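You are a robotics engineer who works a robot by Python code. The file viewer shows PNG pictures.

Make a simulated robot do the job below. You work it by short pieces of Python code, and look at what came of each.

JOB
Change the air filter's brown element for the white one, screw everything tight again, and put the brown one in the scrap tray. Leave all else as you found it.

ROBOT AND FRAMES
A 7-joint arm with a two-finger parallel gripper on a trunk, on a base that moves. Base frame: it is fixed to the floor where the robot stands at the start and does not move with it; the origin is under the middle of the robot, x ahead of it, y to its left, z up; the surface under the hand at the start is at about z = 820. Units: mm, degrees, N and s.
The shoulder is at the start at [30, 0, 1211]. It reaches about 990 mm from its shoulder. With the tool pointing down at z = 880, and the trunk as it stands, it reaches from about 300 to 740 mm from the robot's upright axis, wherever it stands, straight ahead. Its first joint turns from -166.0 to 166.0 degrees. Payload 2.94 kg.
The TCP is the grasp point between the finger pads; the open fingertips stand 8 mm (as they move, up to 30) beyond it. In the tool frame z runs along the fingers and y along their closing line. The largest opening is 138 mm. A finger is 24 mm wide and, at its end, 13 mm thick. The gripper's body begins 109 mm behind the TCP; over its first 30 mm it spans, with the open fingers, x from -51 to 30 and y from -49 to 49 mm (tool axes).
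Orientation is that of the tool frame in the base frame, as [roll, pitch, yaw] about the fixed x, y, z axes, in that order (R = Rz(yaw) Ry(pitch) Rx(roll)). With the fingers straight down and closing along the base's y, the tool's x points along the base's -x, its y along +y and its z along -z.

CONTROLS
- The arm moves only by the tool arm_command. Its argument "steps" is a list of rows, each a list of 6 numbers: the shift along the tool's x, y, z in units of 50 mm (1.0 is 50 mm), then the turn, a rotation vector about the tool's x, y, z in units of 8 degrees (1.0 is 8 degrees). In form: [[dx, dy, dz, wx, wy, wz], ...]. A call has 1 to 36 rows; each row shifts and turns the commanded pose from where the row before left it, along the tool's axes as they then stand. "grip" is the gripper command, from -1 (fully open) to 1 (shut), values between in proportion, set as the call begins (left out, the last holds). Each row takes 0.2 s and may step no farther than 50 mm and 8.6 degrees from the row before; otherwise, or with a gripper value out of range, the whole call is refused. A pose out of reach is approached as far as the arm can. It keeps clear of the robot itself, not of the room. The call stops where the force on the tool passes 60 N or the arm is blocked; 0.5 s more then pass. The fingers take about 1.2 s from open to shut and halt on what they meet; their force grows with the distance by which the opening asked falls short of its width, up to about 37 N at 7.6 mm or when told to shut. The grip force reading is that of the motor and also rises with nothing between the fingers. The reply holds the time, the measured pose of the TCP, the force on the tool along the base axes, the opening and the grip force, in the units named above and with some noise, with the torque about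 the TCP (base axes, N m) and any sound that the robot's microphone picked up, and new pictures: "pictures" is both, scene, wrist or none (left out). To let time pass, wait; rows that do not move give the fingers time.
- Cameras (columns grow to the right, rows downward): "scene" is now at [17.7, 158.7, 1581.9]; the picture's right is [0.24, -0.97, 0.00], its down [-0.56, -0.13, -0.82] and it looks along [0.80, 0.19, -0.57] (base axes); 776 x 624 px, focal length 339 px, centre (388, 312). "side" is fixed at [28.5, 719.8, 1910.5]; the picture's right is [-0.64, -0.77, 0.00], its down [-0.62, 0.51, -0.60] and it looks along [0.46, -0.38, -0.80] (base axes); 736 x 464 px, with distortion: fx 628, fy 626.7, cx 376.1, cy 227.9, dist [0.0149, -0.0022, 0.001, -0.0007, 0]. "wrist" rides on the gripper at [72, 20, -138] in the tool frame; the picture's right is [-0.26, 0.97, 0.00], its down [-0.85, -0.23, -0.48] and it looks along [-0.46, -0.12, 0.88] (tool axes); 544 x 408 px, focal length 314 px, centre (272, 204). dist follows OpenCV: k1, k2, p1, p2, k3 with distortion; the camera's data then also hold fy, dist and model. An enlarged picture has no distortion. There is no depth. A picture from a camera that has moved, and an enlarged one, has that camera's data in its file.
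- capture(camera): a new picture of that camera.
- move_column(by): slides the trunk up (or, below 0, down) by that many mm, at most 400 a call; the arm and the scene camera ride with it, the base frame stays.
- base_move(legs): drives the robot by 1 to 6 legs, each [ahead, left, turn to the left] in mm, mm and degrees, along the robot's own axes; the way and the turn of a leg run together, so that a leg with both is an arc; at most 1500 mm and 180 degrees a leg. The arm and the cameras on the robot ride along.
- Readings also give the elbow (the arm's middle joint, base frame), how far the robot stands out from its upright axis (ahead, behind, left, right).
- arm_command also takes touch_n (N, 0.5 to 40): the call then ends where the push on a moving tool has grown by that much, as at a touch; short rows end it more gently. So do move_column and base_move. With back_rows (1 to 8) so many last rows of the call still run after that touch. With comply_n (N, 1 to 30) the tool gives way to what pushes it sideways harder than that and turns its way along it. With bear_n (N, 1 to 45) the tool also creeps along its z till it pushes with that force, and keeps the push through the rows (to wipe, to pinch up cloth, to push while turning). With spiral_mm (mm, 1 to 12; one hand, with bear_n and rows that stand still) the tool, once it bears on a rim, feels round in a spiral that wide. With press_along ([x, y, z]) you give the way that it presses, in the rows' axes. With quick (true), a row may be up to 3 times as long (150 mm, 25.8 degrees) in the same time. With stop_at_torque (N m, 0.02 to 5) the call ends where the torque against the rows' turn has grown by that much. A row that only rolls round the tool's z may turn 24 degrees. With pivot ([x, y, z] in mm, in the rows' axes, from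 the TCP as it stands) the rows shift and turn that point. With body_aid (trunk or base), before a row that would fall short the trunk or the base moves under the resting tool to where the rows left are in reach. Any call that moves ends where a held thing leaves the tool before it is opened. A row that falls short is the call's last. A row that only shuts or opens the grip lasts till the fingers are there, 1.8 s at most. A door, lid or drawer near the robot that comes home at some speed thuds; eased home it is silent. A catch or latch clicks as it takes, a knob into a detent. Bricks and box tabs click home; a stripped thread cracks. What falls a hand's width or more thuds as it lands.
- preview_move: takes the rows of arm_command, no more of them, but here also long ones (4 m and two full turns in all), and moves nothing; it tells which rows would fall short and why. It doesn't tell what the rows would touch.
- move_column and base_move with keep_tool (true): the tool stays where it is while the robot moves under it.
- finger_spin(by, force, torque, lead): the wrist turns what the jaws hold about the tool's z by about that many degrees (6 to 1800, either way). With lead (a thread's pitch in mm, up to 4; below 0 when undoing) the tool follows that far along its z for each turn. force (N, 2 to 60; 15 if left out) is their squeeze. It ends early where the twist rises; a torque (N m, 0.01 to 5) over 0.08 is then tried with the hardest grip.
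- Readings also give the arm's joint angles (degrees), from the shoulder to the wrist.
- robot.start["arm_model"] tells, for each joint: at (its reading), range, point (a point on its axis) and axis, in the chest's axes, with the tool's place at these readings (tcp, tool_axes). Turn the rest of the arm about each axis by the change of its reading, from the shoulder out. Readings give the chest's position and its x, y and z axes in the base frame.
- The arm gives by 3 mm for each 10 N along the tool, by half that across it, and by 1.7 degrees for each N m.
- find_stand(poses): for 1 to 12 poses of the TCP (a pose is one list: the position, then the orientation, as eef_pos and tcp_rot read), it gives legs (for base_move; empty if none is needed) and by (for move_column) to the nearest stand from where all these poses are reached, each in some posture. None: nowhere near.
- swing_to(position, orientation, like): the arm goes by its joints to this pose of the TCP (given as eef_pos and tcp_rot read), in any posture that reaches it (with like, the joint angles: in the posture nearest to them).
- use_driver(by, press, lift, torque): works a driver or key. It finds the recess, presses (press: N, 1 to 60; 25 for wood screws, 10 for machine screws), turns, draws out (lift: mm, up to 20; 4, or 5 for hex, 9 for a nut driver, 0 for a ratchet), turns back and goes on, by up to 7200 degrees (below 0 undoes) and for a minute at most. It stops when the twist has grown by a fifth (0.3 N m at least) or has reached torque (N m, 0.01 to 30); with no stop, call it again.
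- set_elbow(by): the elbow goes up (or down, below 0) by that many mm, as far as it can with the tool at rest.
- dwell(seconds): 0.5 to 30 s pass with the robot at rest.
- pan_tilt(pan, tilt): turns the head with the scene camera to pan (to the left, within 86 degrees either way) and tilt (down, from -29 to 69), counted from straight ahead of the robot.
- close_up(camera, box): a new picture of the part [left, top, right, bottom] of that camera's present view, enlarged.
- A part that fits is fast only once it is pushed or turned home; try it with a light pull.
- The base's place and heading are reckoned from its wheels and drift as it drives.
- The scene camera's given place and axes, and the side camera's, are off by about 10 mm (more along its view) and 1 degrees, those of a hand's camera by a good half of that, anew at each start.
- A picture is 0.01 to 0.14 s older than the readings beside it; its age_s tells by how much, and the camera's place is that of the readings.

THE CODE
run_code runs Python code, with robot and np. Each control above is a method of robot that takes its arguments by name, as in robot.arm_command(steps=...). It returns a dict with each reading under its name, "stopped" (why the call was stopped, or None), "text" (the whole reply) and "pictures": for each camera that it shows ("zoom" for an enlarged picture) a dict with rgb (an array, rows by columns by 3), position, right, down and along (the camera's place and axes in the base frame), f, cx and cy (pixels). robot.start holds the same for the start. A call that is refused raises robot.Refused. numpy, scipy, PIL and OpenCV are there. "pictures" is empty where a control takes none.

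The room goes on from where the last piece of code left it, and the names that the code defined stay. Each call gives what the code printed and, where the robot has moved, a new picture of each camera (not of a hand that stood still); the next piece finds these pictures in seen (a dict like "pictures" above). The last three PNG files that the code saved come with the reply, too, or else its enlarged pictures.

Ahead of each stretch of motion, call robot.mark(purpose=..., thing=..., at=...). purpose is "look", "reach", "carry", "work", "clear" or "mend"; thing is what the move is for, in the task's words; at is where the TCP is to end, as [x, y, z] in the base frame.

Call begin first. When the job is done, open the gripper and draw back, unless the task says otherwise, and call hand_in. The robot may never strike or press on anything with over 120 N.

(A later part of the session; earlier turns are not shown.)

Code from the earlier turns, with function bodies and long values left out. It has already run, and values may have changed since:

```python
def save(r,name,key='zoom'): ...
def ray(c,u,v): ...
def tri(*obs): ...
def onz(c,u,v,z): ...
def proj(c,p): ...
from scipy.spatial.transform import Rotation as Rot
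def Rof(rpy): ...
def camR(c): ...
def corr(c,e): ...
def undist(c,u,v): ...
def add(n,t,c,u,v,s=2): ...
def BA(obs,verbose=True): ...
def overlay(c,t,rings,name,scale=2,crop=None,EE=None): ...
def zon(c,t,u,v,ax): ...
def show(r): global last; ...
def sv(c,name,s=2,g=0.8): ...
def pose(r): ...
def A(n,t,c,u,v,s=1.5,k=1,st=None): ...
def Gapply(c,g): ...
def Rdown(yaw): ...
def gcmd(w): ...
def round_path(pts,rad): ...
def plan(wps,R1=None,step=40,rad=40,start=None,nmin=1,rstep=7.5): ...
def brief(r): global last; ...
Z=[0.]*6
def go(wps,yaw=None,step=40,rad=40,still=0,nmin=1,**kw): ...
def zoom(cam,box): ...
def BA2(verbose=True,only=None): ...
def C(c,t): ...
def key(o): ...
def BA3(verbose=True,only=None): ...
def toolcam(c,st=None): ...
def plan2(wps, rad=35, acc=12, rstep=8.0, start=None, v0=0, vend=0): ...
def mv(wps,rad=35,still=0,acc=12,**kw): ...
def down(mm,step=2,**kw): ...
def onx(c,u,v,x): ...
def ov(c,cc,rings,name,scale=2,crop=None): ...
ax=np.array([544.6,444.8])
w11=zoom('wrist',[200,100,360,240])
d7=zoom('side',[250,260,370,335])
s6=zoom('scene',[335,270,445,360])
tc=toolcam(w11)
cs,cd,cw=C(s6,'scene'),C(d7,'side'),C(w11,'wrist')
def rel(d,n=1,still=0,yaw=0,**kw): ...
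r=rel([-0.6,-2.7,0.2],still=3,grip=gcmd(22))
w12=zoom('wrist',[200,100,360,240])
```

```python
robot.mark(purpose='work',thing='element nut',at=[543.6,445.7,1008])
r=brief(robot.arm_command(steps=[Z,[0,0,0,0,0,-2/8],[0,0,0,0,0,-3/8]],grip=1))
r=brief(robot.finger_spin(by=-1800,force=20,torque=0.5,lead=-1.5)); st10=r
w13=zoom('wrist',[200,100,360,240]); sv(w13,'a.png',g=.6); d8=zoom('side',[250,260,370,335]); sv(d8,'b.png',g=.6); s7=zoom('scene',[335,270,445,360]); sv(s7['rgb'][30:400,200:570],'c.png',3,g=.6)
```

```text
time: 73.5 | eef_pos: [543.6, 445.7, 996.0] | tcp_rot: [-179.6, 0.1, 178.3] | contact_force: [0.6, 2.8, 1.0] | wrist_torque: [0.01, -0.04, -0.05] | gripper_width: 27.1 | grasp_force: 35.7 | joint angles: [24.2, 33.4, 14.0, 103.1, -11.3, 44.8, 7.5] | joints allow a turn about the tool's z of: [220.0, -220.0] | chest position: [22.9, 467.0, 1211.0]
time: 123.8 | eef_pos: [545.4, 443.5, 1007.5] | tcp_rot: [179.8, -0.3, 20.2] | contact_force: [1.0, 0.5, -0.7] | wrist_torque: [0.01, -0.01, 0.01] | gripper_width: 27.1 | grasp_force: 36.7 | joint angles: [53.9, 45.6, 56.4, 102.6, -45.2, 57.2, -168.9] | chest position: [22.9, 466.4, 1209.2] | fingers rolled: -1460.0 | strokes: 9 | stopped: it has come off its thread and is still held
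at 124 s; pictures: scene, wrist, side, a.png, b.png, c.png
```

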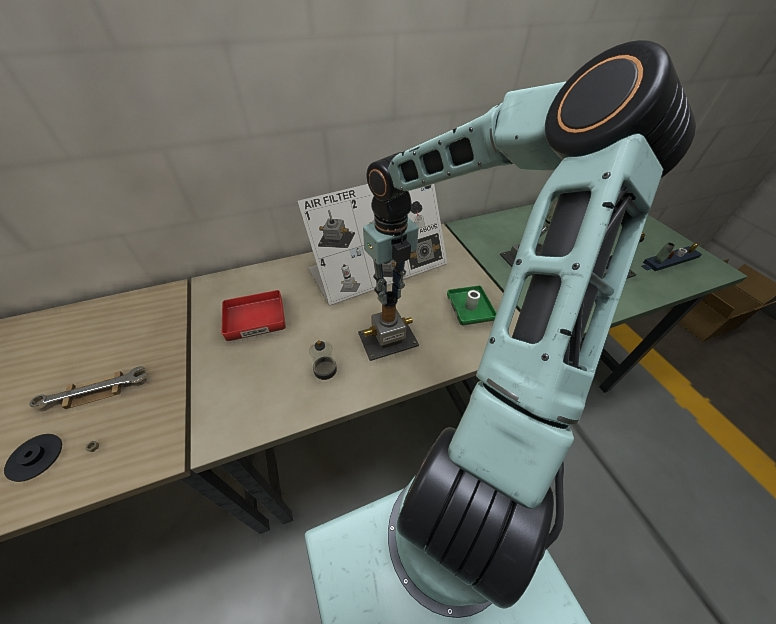

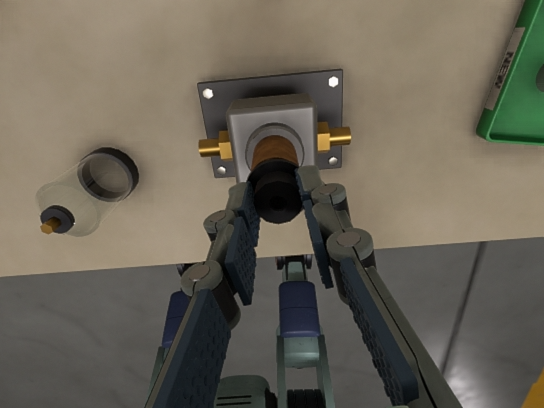

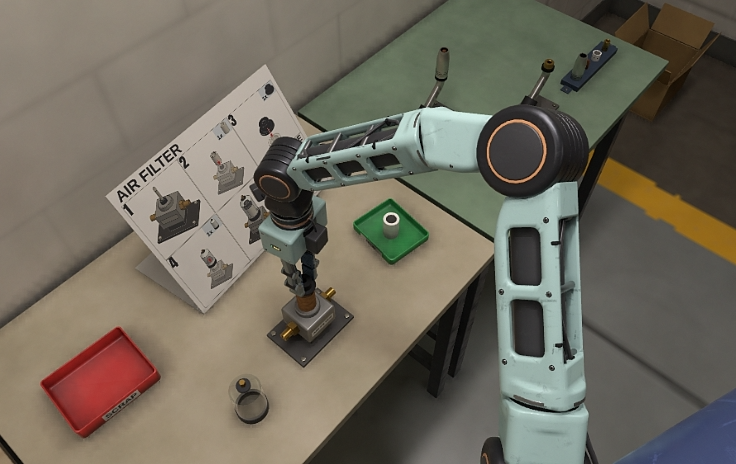

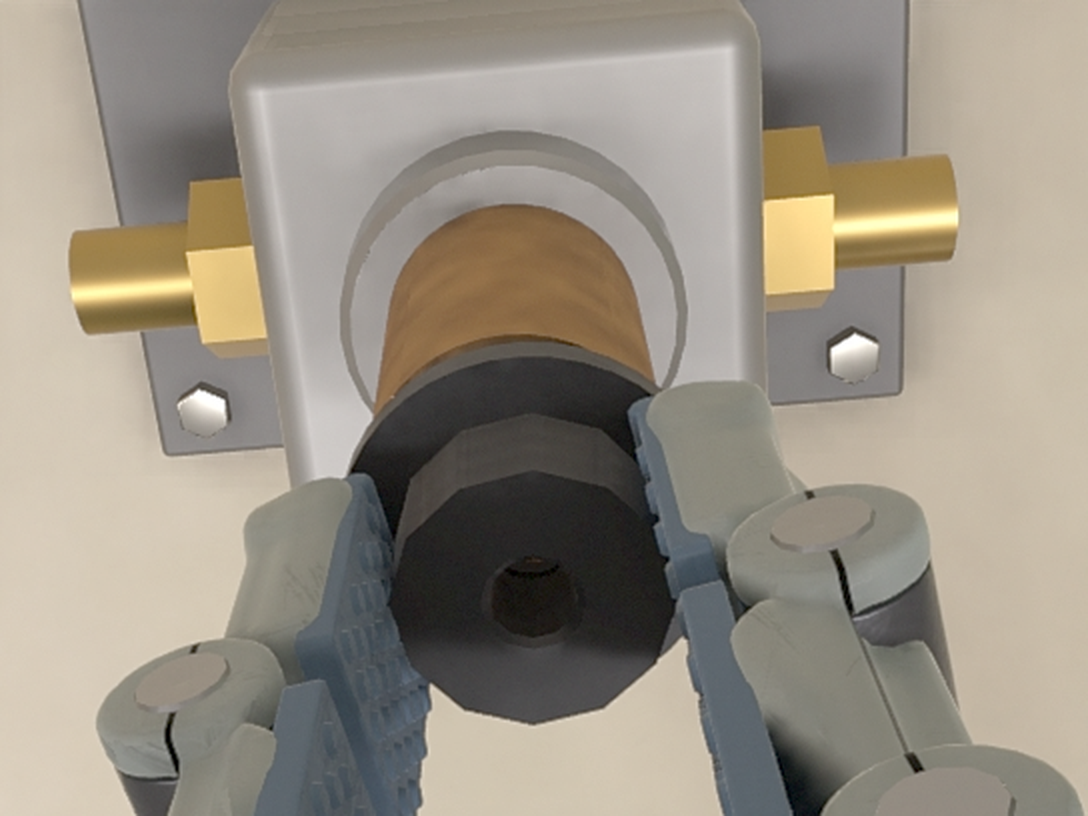

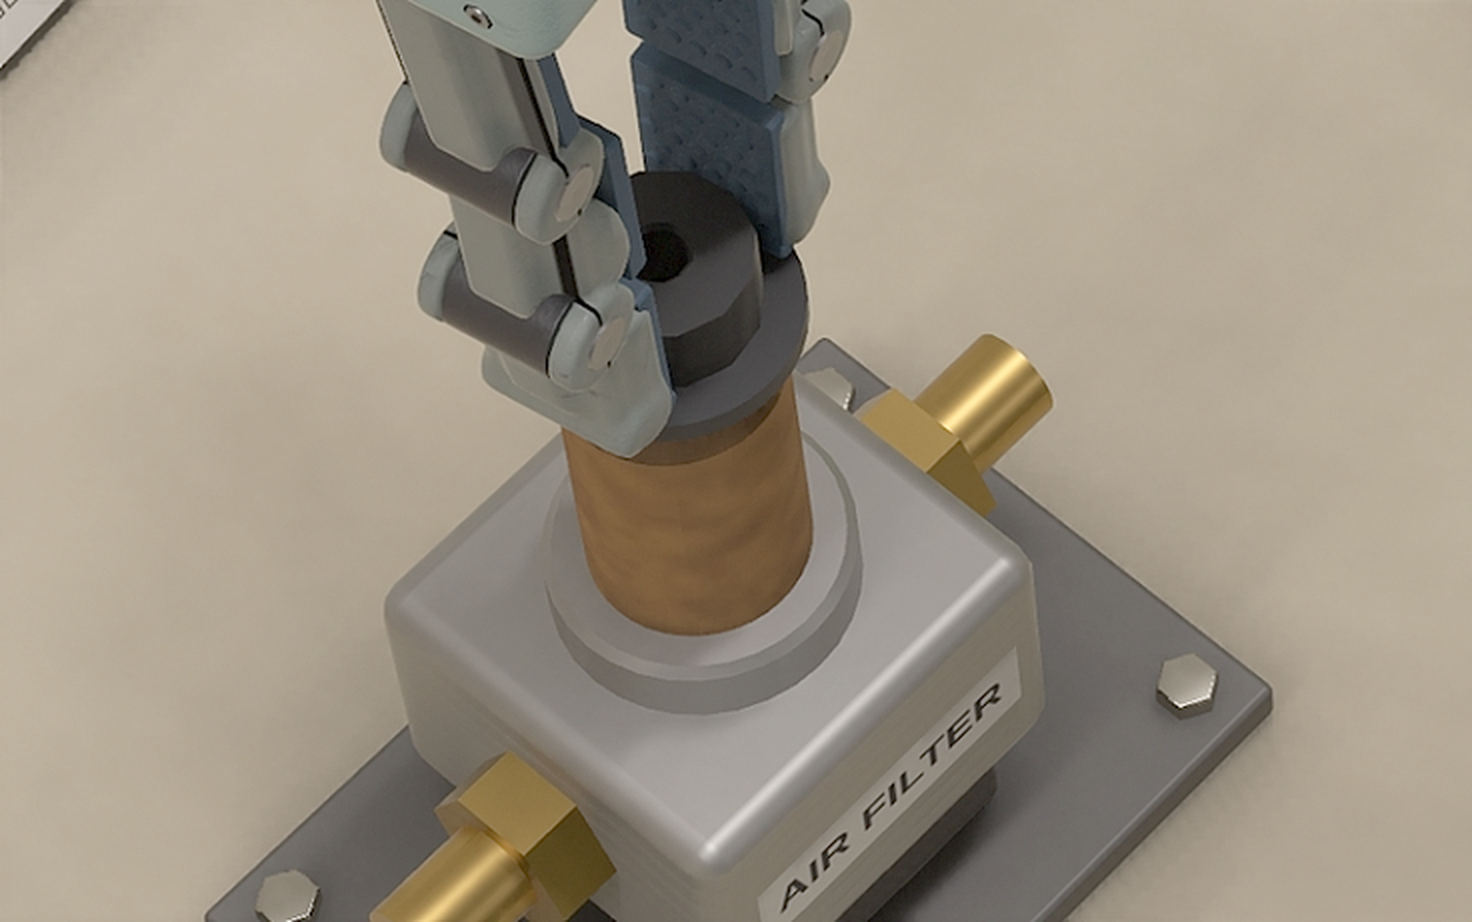

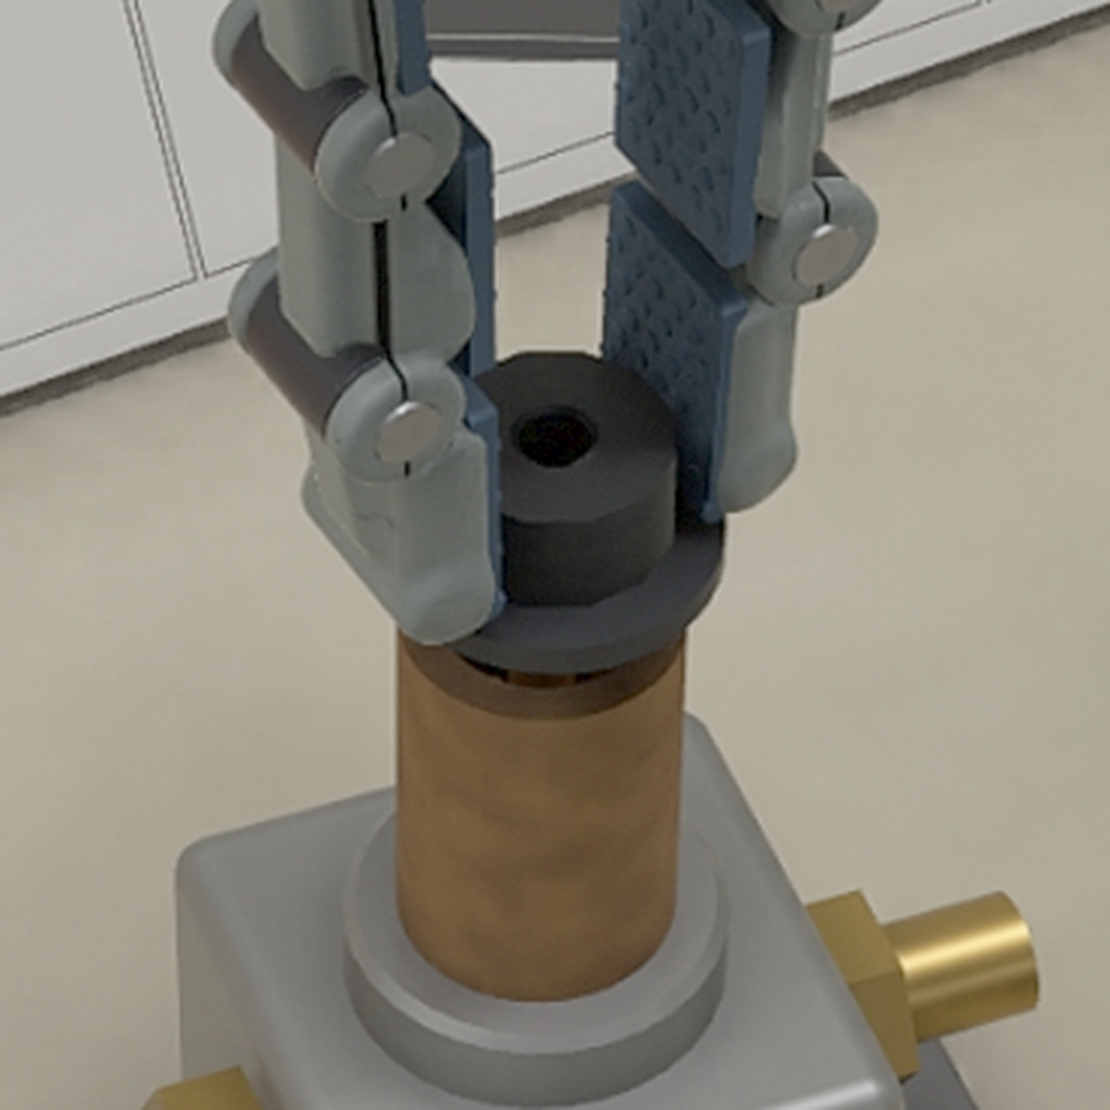

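```python
nut_xy=np.array([485.,295.])
robot.mark(purpose='carry',thing='element nut',at=[*nut_xy,853.5])
r=mv([(545,443.5,1050,None,25),(*nut_xy,990,-40,45),(*nut_xy,862,-70,45)],rad=[20,45])
if not r['stopped']:
    r=down(14,2,touch_n=2.5)
st11=r
w14=zoom('wrist',[200,100,360,240]); sv(w14,'a.png',1,g=.6); d9=zoom('side',[250,260,370,335]); sv(d9,'b.png',g=.6); s8=zoom('scene',[335,270,445,360]); sv(s8['rgb'][100:470,200:570],'c.png',3,g=.6)
```

```text
18 rows
time: 127.8 | eef_pos: [483.6, 296.9, 862.1] | tcp_rot: [179.9, 0.0, -70.2] | contact_force: [-0.1, -0.6, -0.5] | wrist_torque: [-0.02, 0.02, 0.01] | gripper_width: 27.1 | grasp_force: 35.9 | joint angles: [54.7, 50.5, 27.9, 107.8, -42.2, 32.5, -98.1] | joints allow a turn about the tool's z of: [360.0, -90.0] | chest position: [21.3, 467.1, 1210.0]
time: 129.4 | eef_pos: [484.0, 296.2, 854.9] | tcp_rot: [179.9, 0.0, -70.0] | contact_force: [0.1, 0.2, 0.3] | wrist_torque: [-0.01, 0.02, 0.03] | gripper_width: 27.1 | grasp_force: 36.9 | joint angles: [54.2, 51.4, 27.2, 107.5, -42.8, 31.8, -97.8] | joints allow a turn about the tool's z of: [360.0, -90.0] | chest position: [21.1, 467.1, 1210.0] | stopped in row 6: the force on the tool changed by as much as was asked; the commanded pose now lies on the row's line, as far along as the tool got
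at 129 s; pictures: scene, wrist, side, a.png, b.png, c.png
```

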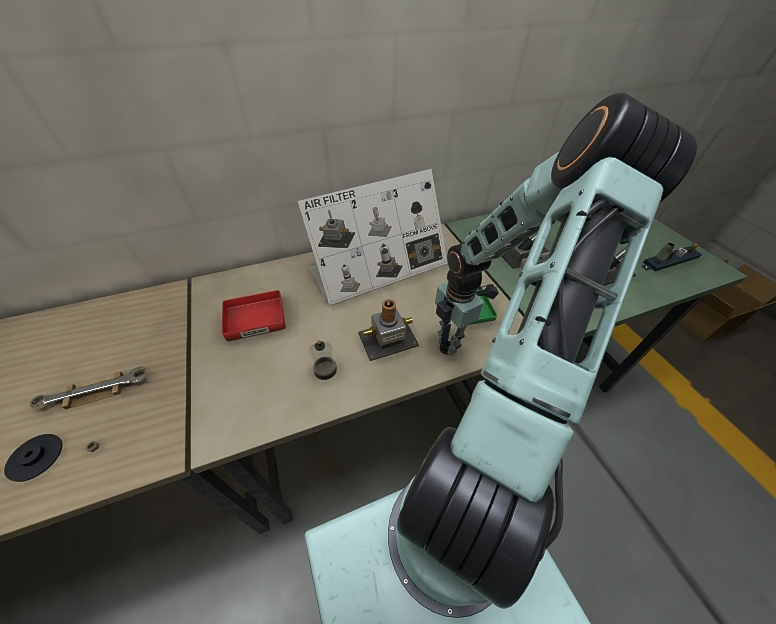

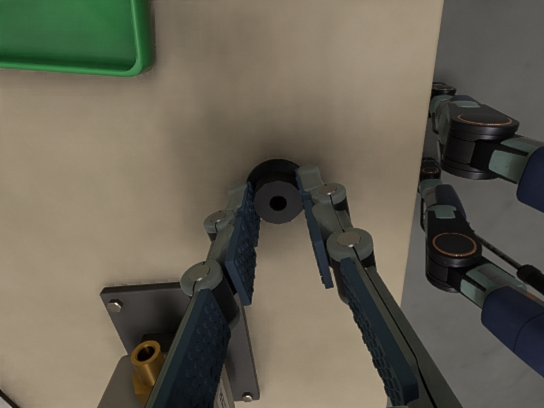

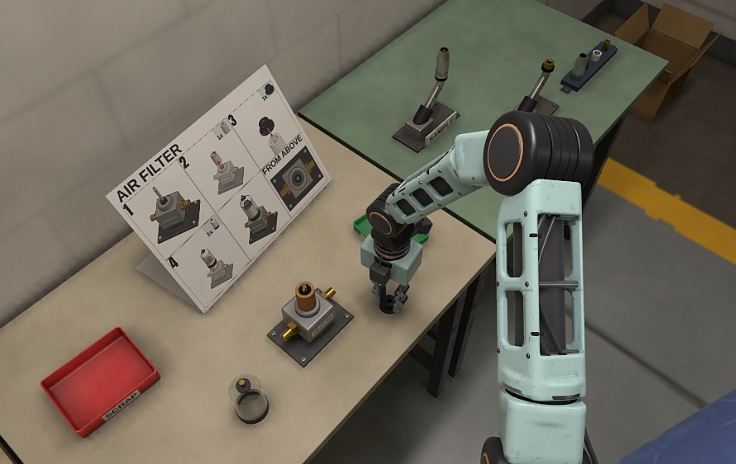

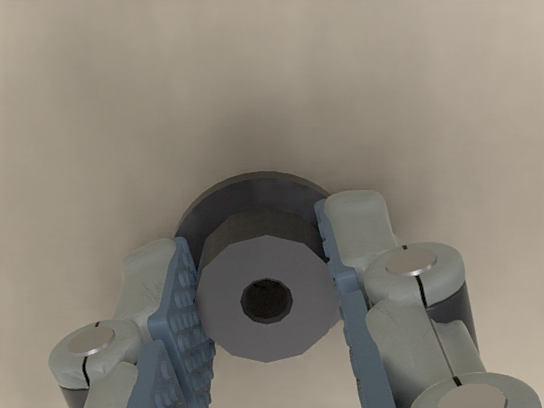

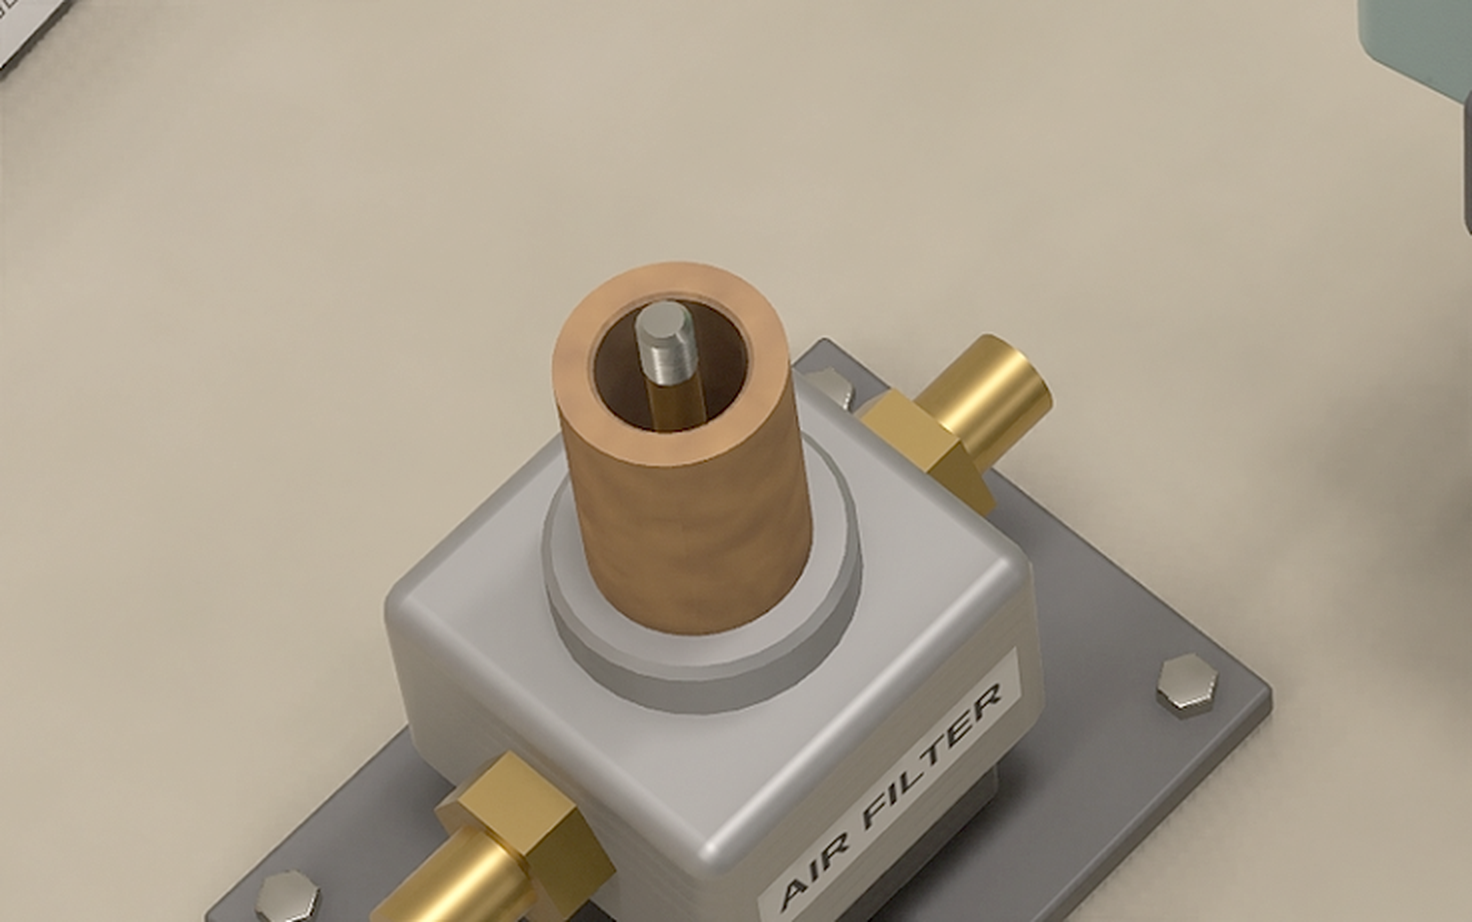

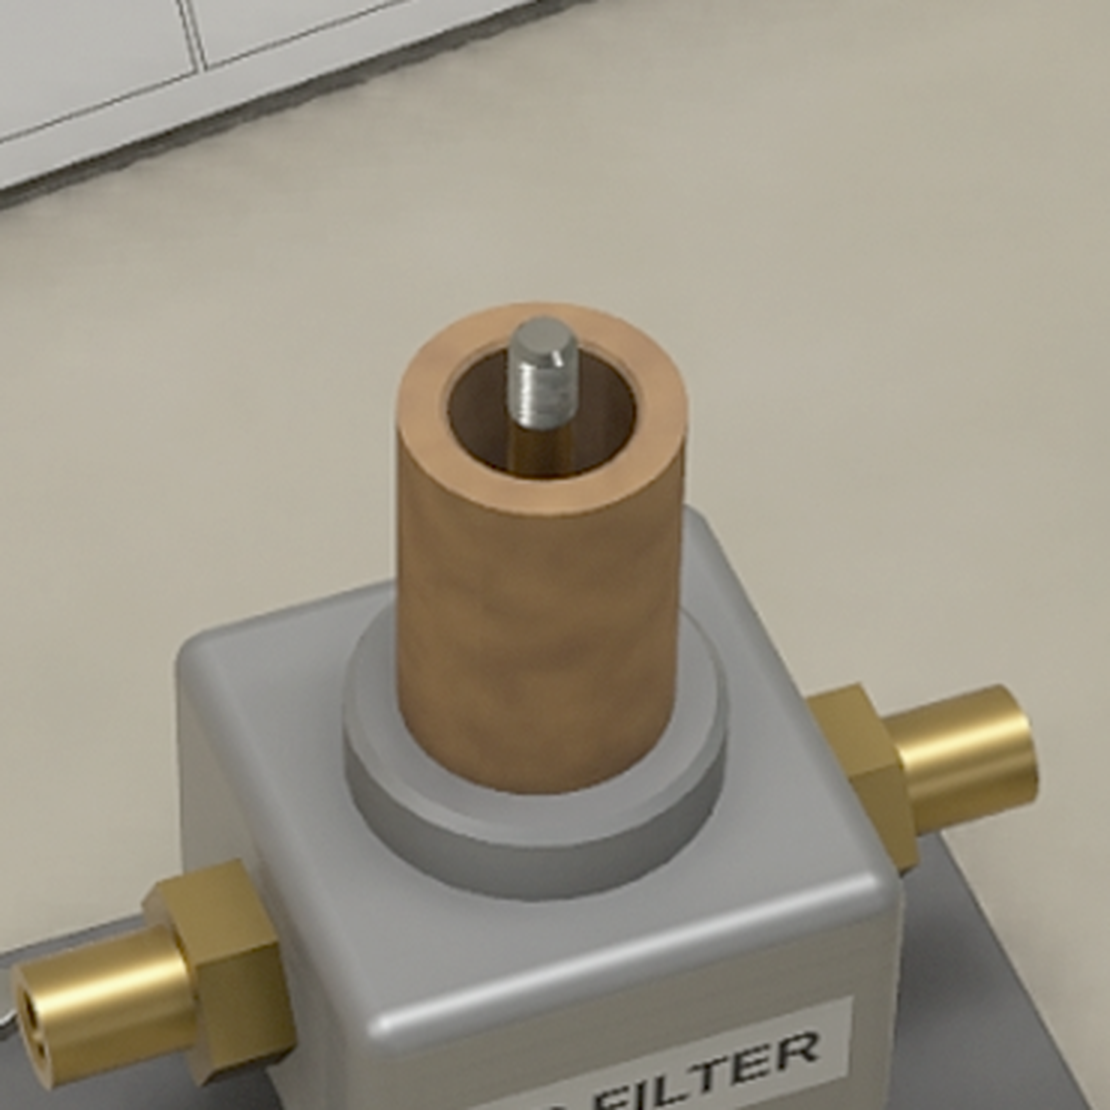

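```python
nut_set=pose(last)[0].copy()
cmd=[np.array([484.5,295.6,854.9]),Rdown(-70)]
def advance(rows):
    for row in rows:
        cmd[0]=cmd[0]+cmd[1]@np.array(row[:3])*50; cmd[1]=cmd[1]@Rot.from_rotvec(np.radians(np.array(row[3:])*8)).as_matrix()
def resync(w=1.0):
    p,R=pose(last); cmd[0]=cmd[0]+(p-cmd[0])*w
    if w==1: cmd[1]=Rdown(last['tcp_rot'][2])
def run(rows,**kw):
    r=brief(robot.arm_command(steps=rows,**kw)); advance(rows)
    if r['stopped'] or 'bear_n' in kw or 'comply_n' in kw: resync()
    print('   cmd',cmd[0],'meas-cmd',pose(r)[0]-cmd[0]); return r
def mv(wps,rad=35,still=0,acc=12,**kw):
    return run(plan2(wps,rad,acc,start=tuple(cmd))+[Z]*still,**kw)
def down(mm,step=2,**kw):
    n=int(np.ceil(abs(mm)/step)); return run([[0,0,mm/n/50,0,0,0]]*n,**kw)
def rel(d,n=1,still=0,yaw=0,**kw):
    row=[float(x) for x in np.r_[cmd[1].T@np.array(d,float)/n/50,0,0,-yaw/n/8]]
    return run([row]*n+[Z]*still,**kw)
robot.mark(purpose='clear',thing='element nut',at=[*nut_set[:2],930])
r=rel([0,0,0],still=1,grip=gcmd(54))
robot.mark(purpose='reach',thing='brown element',at=[*ax,963])
r=mv([(484.5,295.6,1000,None,45),(544.3,445,1055,-160,45),(544.3,445,963,-170,25)],rad=[70,35],still=1); st12=r
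w15=zoom('wrist',[200,100,360,270]); sv(w15,'a.png',2,g=.7); s9=zoom('scene',[335,270,445,360]); sv(s9['rgb'][100:470,200:570],'c.png',2,g=.6)
tc=toolcam(w15); print(proj(tc,[0,0,pose(r)[0][2]-971])*2)
```

```text
time: 130.3 | eef_pos: [484.0, 296.2, 854.9] | tcp_rot: [179.9, 0.0, -70.0] | contact_force: [1.0, -0.2, -0.1] | mean force: [-0.31, -0.07, -0.03] | wrist_torque: [0.02, 0.0, -0.03] | gripper_width: 54.1 | grasp_force: 0.0 | joint angles: [54.2, 51.4, 27.2, 107.5, -42.8, 31.8, -97.8] | joints allow a turn about the tool's z of: [360.0, -90.0] | chest position: [21.2, 467.1, 1210.0]
   cmd [484.5 295.6 854.9] meas-cmd [-0.5  0.6  0. ]
time: 135.5 | eef_pos: [543.9, 446.1, 963.1] | tcp_rot: [-180.0, -0.4, -170.2] | contact_force: [0.0, -0.1, 0.7] | wrist_torque: [0.0, 0.0, 0.0] | gripper_width: 54.1 | grasp_force: 0.1 | joint angles: [26.0, 37.6, 16.7, 102.9, -15.3, 42.0, -0.6] | joints allow a turn about the tool's z of: [230.0, -210.0] | chest position: [23.1, 467.0, 1209.4]
   cmd [544.3 445.  963. ] meas-cmd [-0.4  1.1  0.1]
[531.25 589.22]
at 136 s; pictures: scene, wrist, side, a.png, c.png
```

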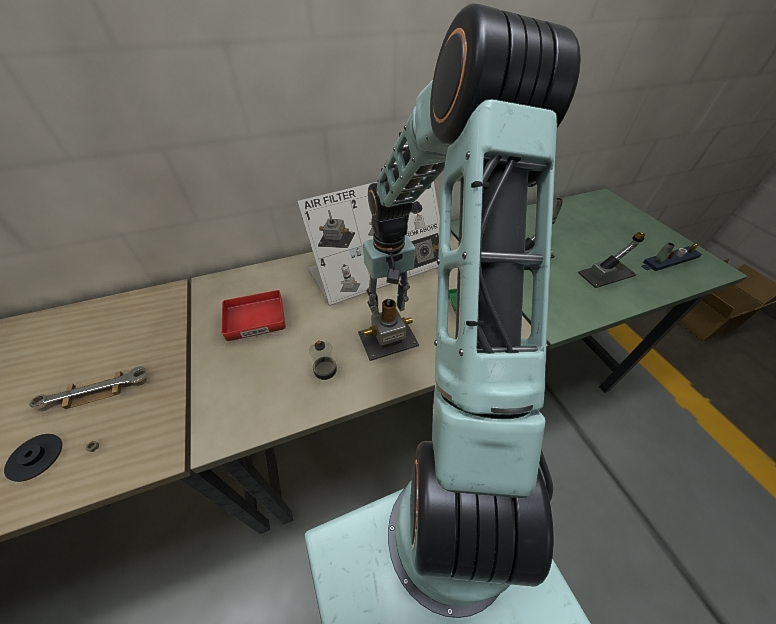

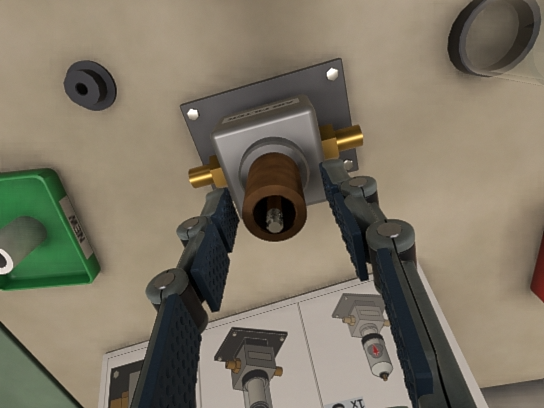

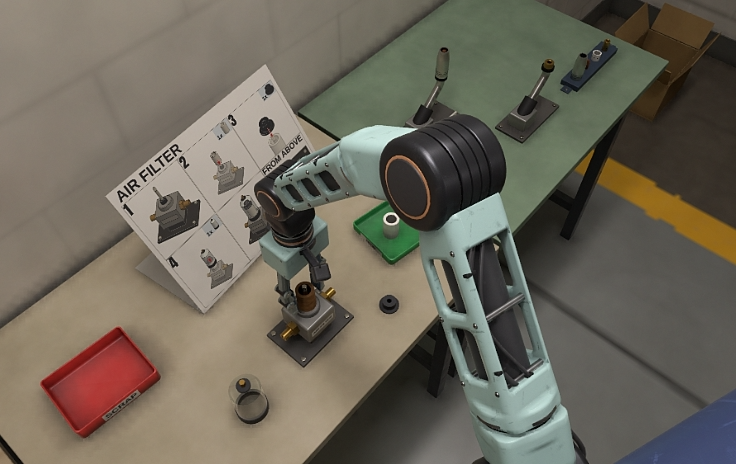

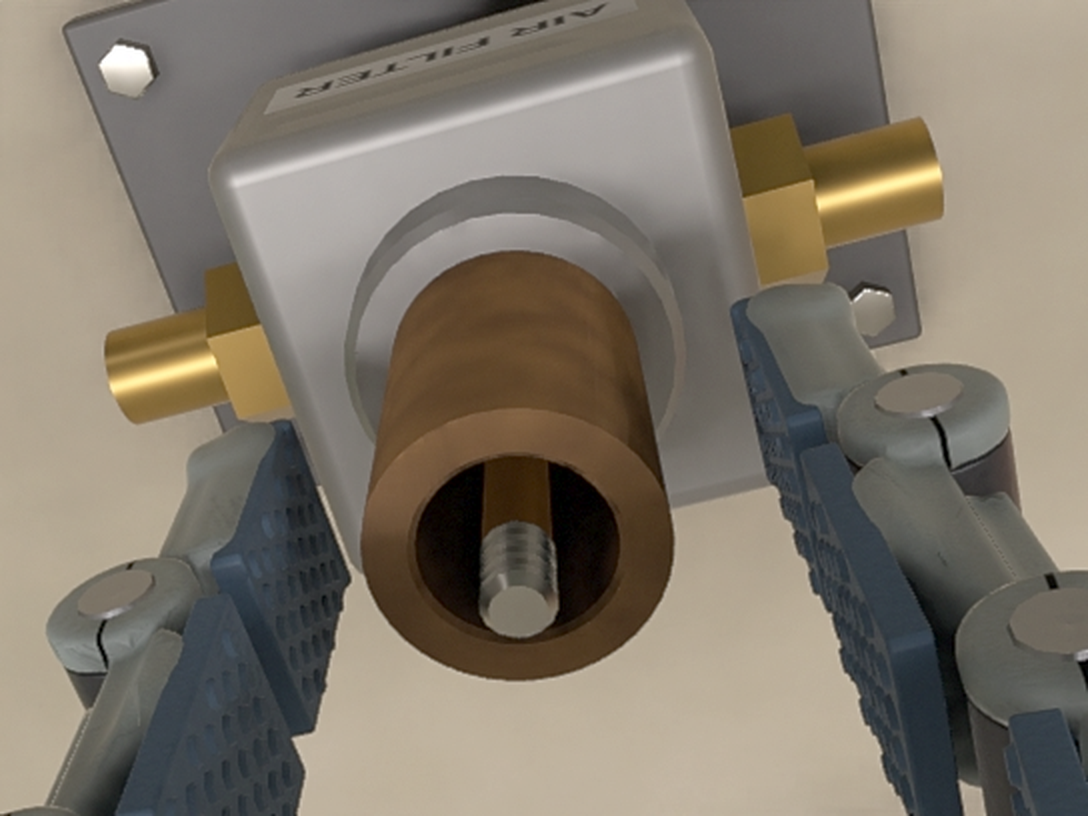

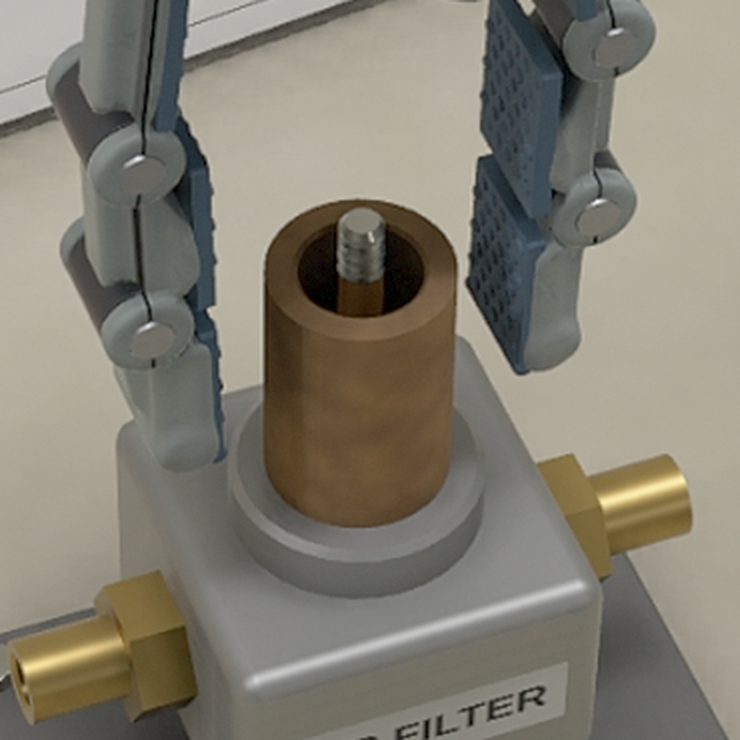

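```python
print(onz(tc,259.5,305.5,-7.9),onz(tc,259.5,305.5,-9))
r=rel([1.2,-1.5,0],still=3,grip=gcmd(29)); st13=r
w16=zoom('wrist',[200,100,360,270]); sv(w16,'a.png',2,g=.7)
red=np.array([675.,790.])
if 31<r['gripper_width']<36:
    robot.mark(purpose='carry',thing='brown element',at=[*red,874])
    wps=[(*cmd[0][:2],1062,None,18),(600,640,1030,None,45),(*red,975,-170,45),(*red,885,-170,35)]
    print(robot.preview_move(steps=plan2(wps,[22,60,35],start=tuple(cmd)))['text'])
    r=mv(wps,rad=[22,60,35])
    if not r['stopped']: r=down(18,2,touch_n=2.5)
    w17=zoom('wrist',[200,100,360,270]); sv(w17,'b.png',1,g=.7)
    sv(zoom('side',[20,300,190,445]),'c.png',1)
```

```text
[-2.18 -1.9  -7.9 ] [-1.5  -1.72 -9.  ]
time: 136.6 | eef_pos: [546.3, 444.4, 963.3] | tcp_rot: [-179.9, -0.3, -170.3] | contact_force: [-0.6, -0.7, 2.2] | mean force: [0.03, 0.15, 1.26] | wrist_torque: [-0.02, 0.03, -0.01] | gripper_width: 34.3 | grasp_force: 17.3 | joint angles: [26.2, 37.8, 16.6, 102.5, -15.4, 42.2, -0.8] | joints allow a turn about the tool's z of: [230.0, -210.0] | chest position: [22.8, 467.0, 1209.4]
   cmd [545.5 443.5 963. ] meas-cmd [0.8 0.9 0.3]
every row is in reach
time: 141.3 | eef_pos: [677.2, 789.2, 884.5] | tcp_rot: [179.8, 0.1, -170.2] | contact_force: [0.8, 0.0, -0.5] | wrist_torque: [0.0, 0.02, -0.03] | gripper_width: 34.3 | grasp_force: 17.4 | joint angles: [-12.2, 79.0, 16.2, 32.5, -16.9, 69.6, 21.9] | joints allow a turn about the tool's z of: [160.0, -200.0] | chest position: [23.0, 466.9, 1209.5]
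   cmd [675. 790. 885.] meas-cmd [ 2.2 -0.8 -0.5]
time: 143.1 | eef_pos: [676.9, 792.5, 875.5] | tcp_rot: [179.8, 0.1, -170.2] | contact_force: [0.7, -0.2, 0.8] | wrist_torque: [0.01, -0.01, 0.01] | gripper_width: 34.3 | grasp_force: 17.6 | joint angles: [-12.5, 80.6, 16.1, 30.5, -16.8, 70.0, 21.6] | joints allow a turn about the tool's z of: [160.0, -200.0] | chest position: [22.9, 466.9, 1209.5] | stopped in row 7: the force on the tool changed by as much as was asked; the commanded pose now lies on the row's line, as far along as the tool got
   cmd [676.9 792.5 875.5] meas-cmd [0. 0. 0.]
at 143 s; pictures: scene, wrist, side, a.png, b.png, c.png
```

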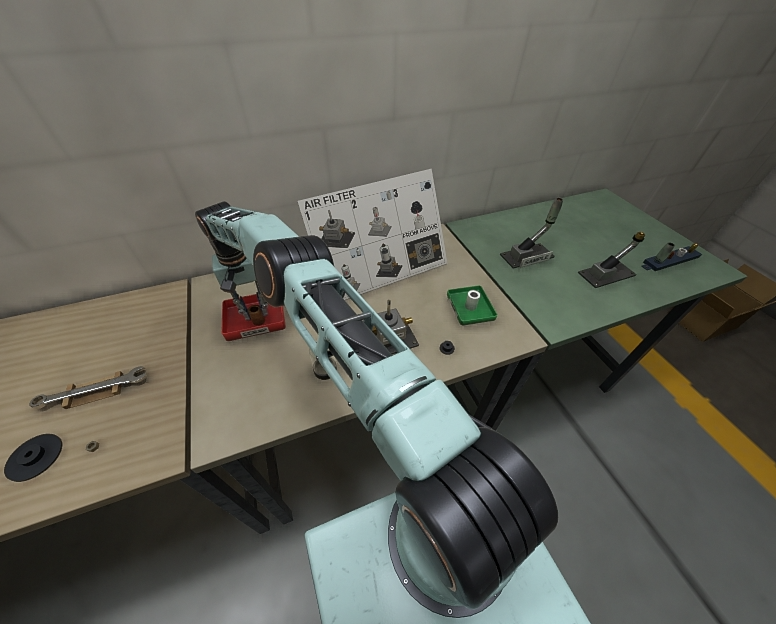

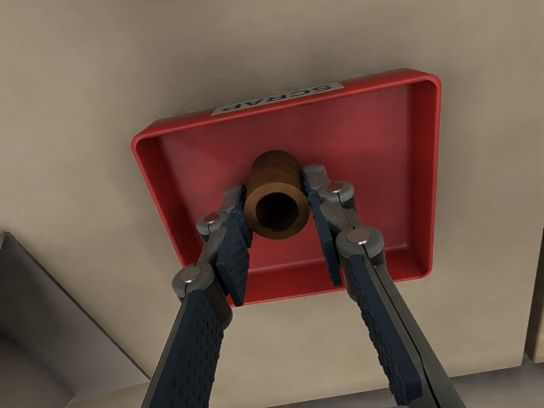

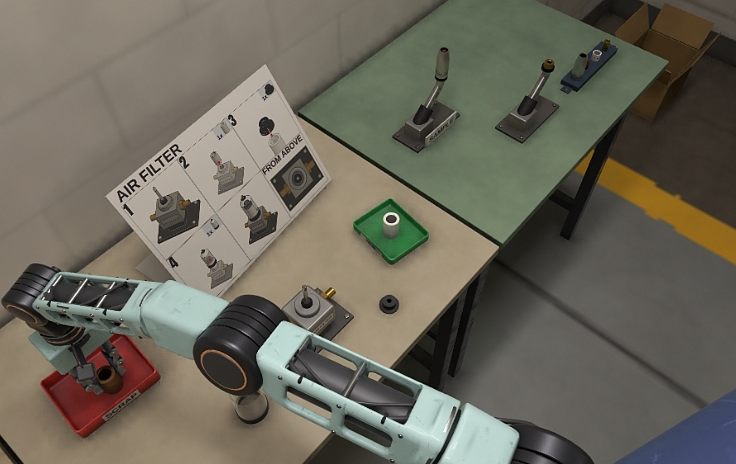

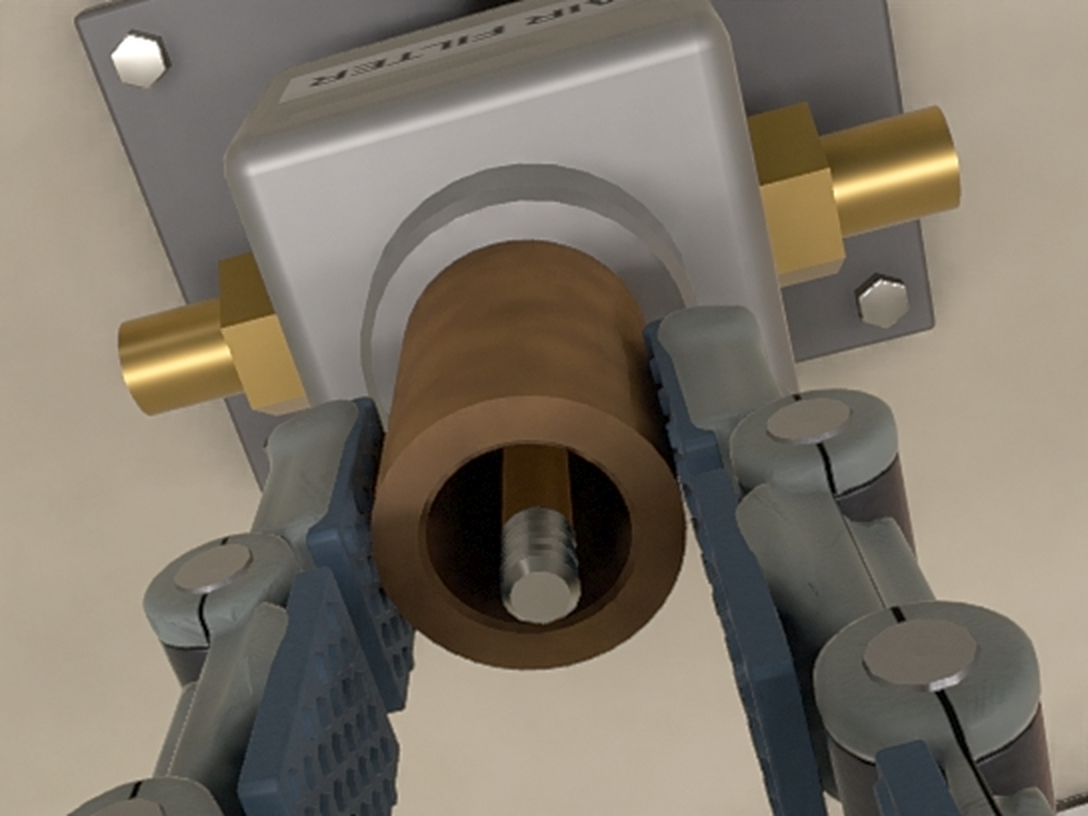

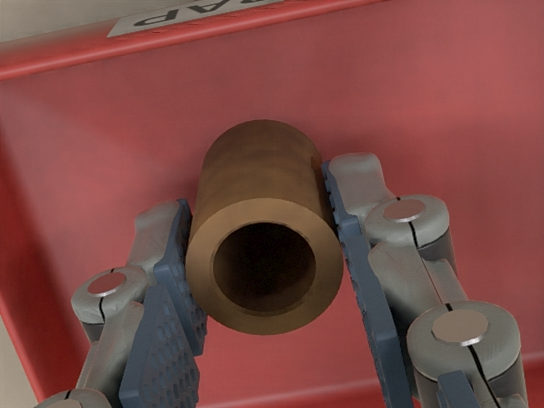

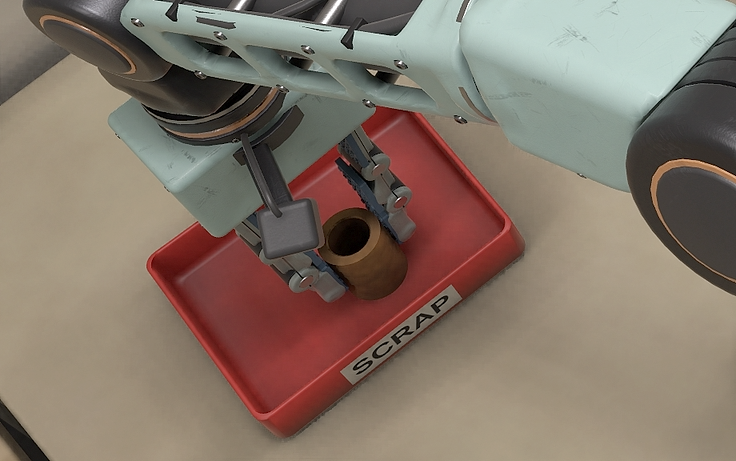

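```python
cmd[0]=np.array([676.0,791.0,875.5]); cmd[1]=Rdown(-170.1)
robot.mark(purpose='clear',thing='brown element',at=[676,791,950])
r=rel([0,0,0],still=1,grip=gcmd(56))
wh=np.array([615.5,179.8])
robot.mark(purpose='reach',thing='white element',at=[*wh,875.5])
wps=[(674,790,975,None,40),(570,460,1065,-178,48),(*wh,985,176,48),(*wh,875.5,175,25)]
rows=plan2(wps,[45,100,40],start=tuple(cmd)); print(len(rows),robot.preview_move(steps=rows)['text'])
r=mv(wps,rad=[45,100,40],still=1); st14=r
w18=zoom('wrist',[200,100,360,270]); sv(w18,'a.png',2,g=.9)
d10=zoom('side',[250,260,370,335]); sv(d10,'b.png',g=.7); s10=zoom('scene',[335,270,445,360]); sv(s10['rgb'][100:470,200:570],'c.png',3,g=.7)
```

```text
time: 143.8 | eef_pos: [676.9, 792.5, 875.5] | tcp_rot: [179.8, 0.1, -170.2] | contact_force: [0.0, -0.4, -0.4] | mean force: [0.11, -0.07, 0.14] | wrist_torque: [0.04, -0.01, -0.01] | gripper_width: 56.2 | grasp_force: 0.0 | joint angles: [-12.5, 80.6, 16.1, 30.6, -16.8, 69.9, 21.7] | joints allow a turn about the tool's z of: [160.0, -200.0] | chest position: [23.0, 466.9, 1209.5]
   cmd [676.  791.  875.5] meas-cmd [0.9 1.5 0. ]
27 every row is in reach
time: 149.7 | eef_pos: [615.8, 179.6, 874.9] | tcp_rot: [179.8, -0.3, 174.9] | contact_force: [0.1, 0.6, 0.3] | wrist_torque: [-0.02, 0.0, -0.01] | gripper_width: 56.2 | grasp_force: 0.1 | joint angles: [43.1, 65.0, 10.2, 63.3, -11.5, 53.0, -16.3] | joints allow a turn about the tool's z of: [220.0, -180.0] | chest position: [22.5, 466.4, 1210.2]
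   cmd [615.5 179.8 875.5] meas-cmd [ 0.3 -0.2 -0.6]
at 150 s; pictures: scene, wrist, side, a.png, b.png, c.png
```

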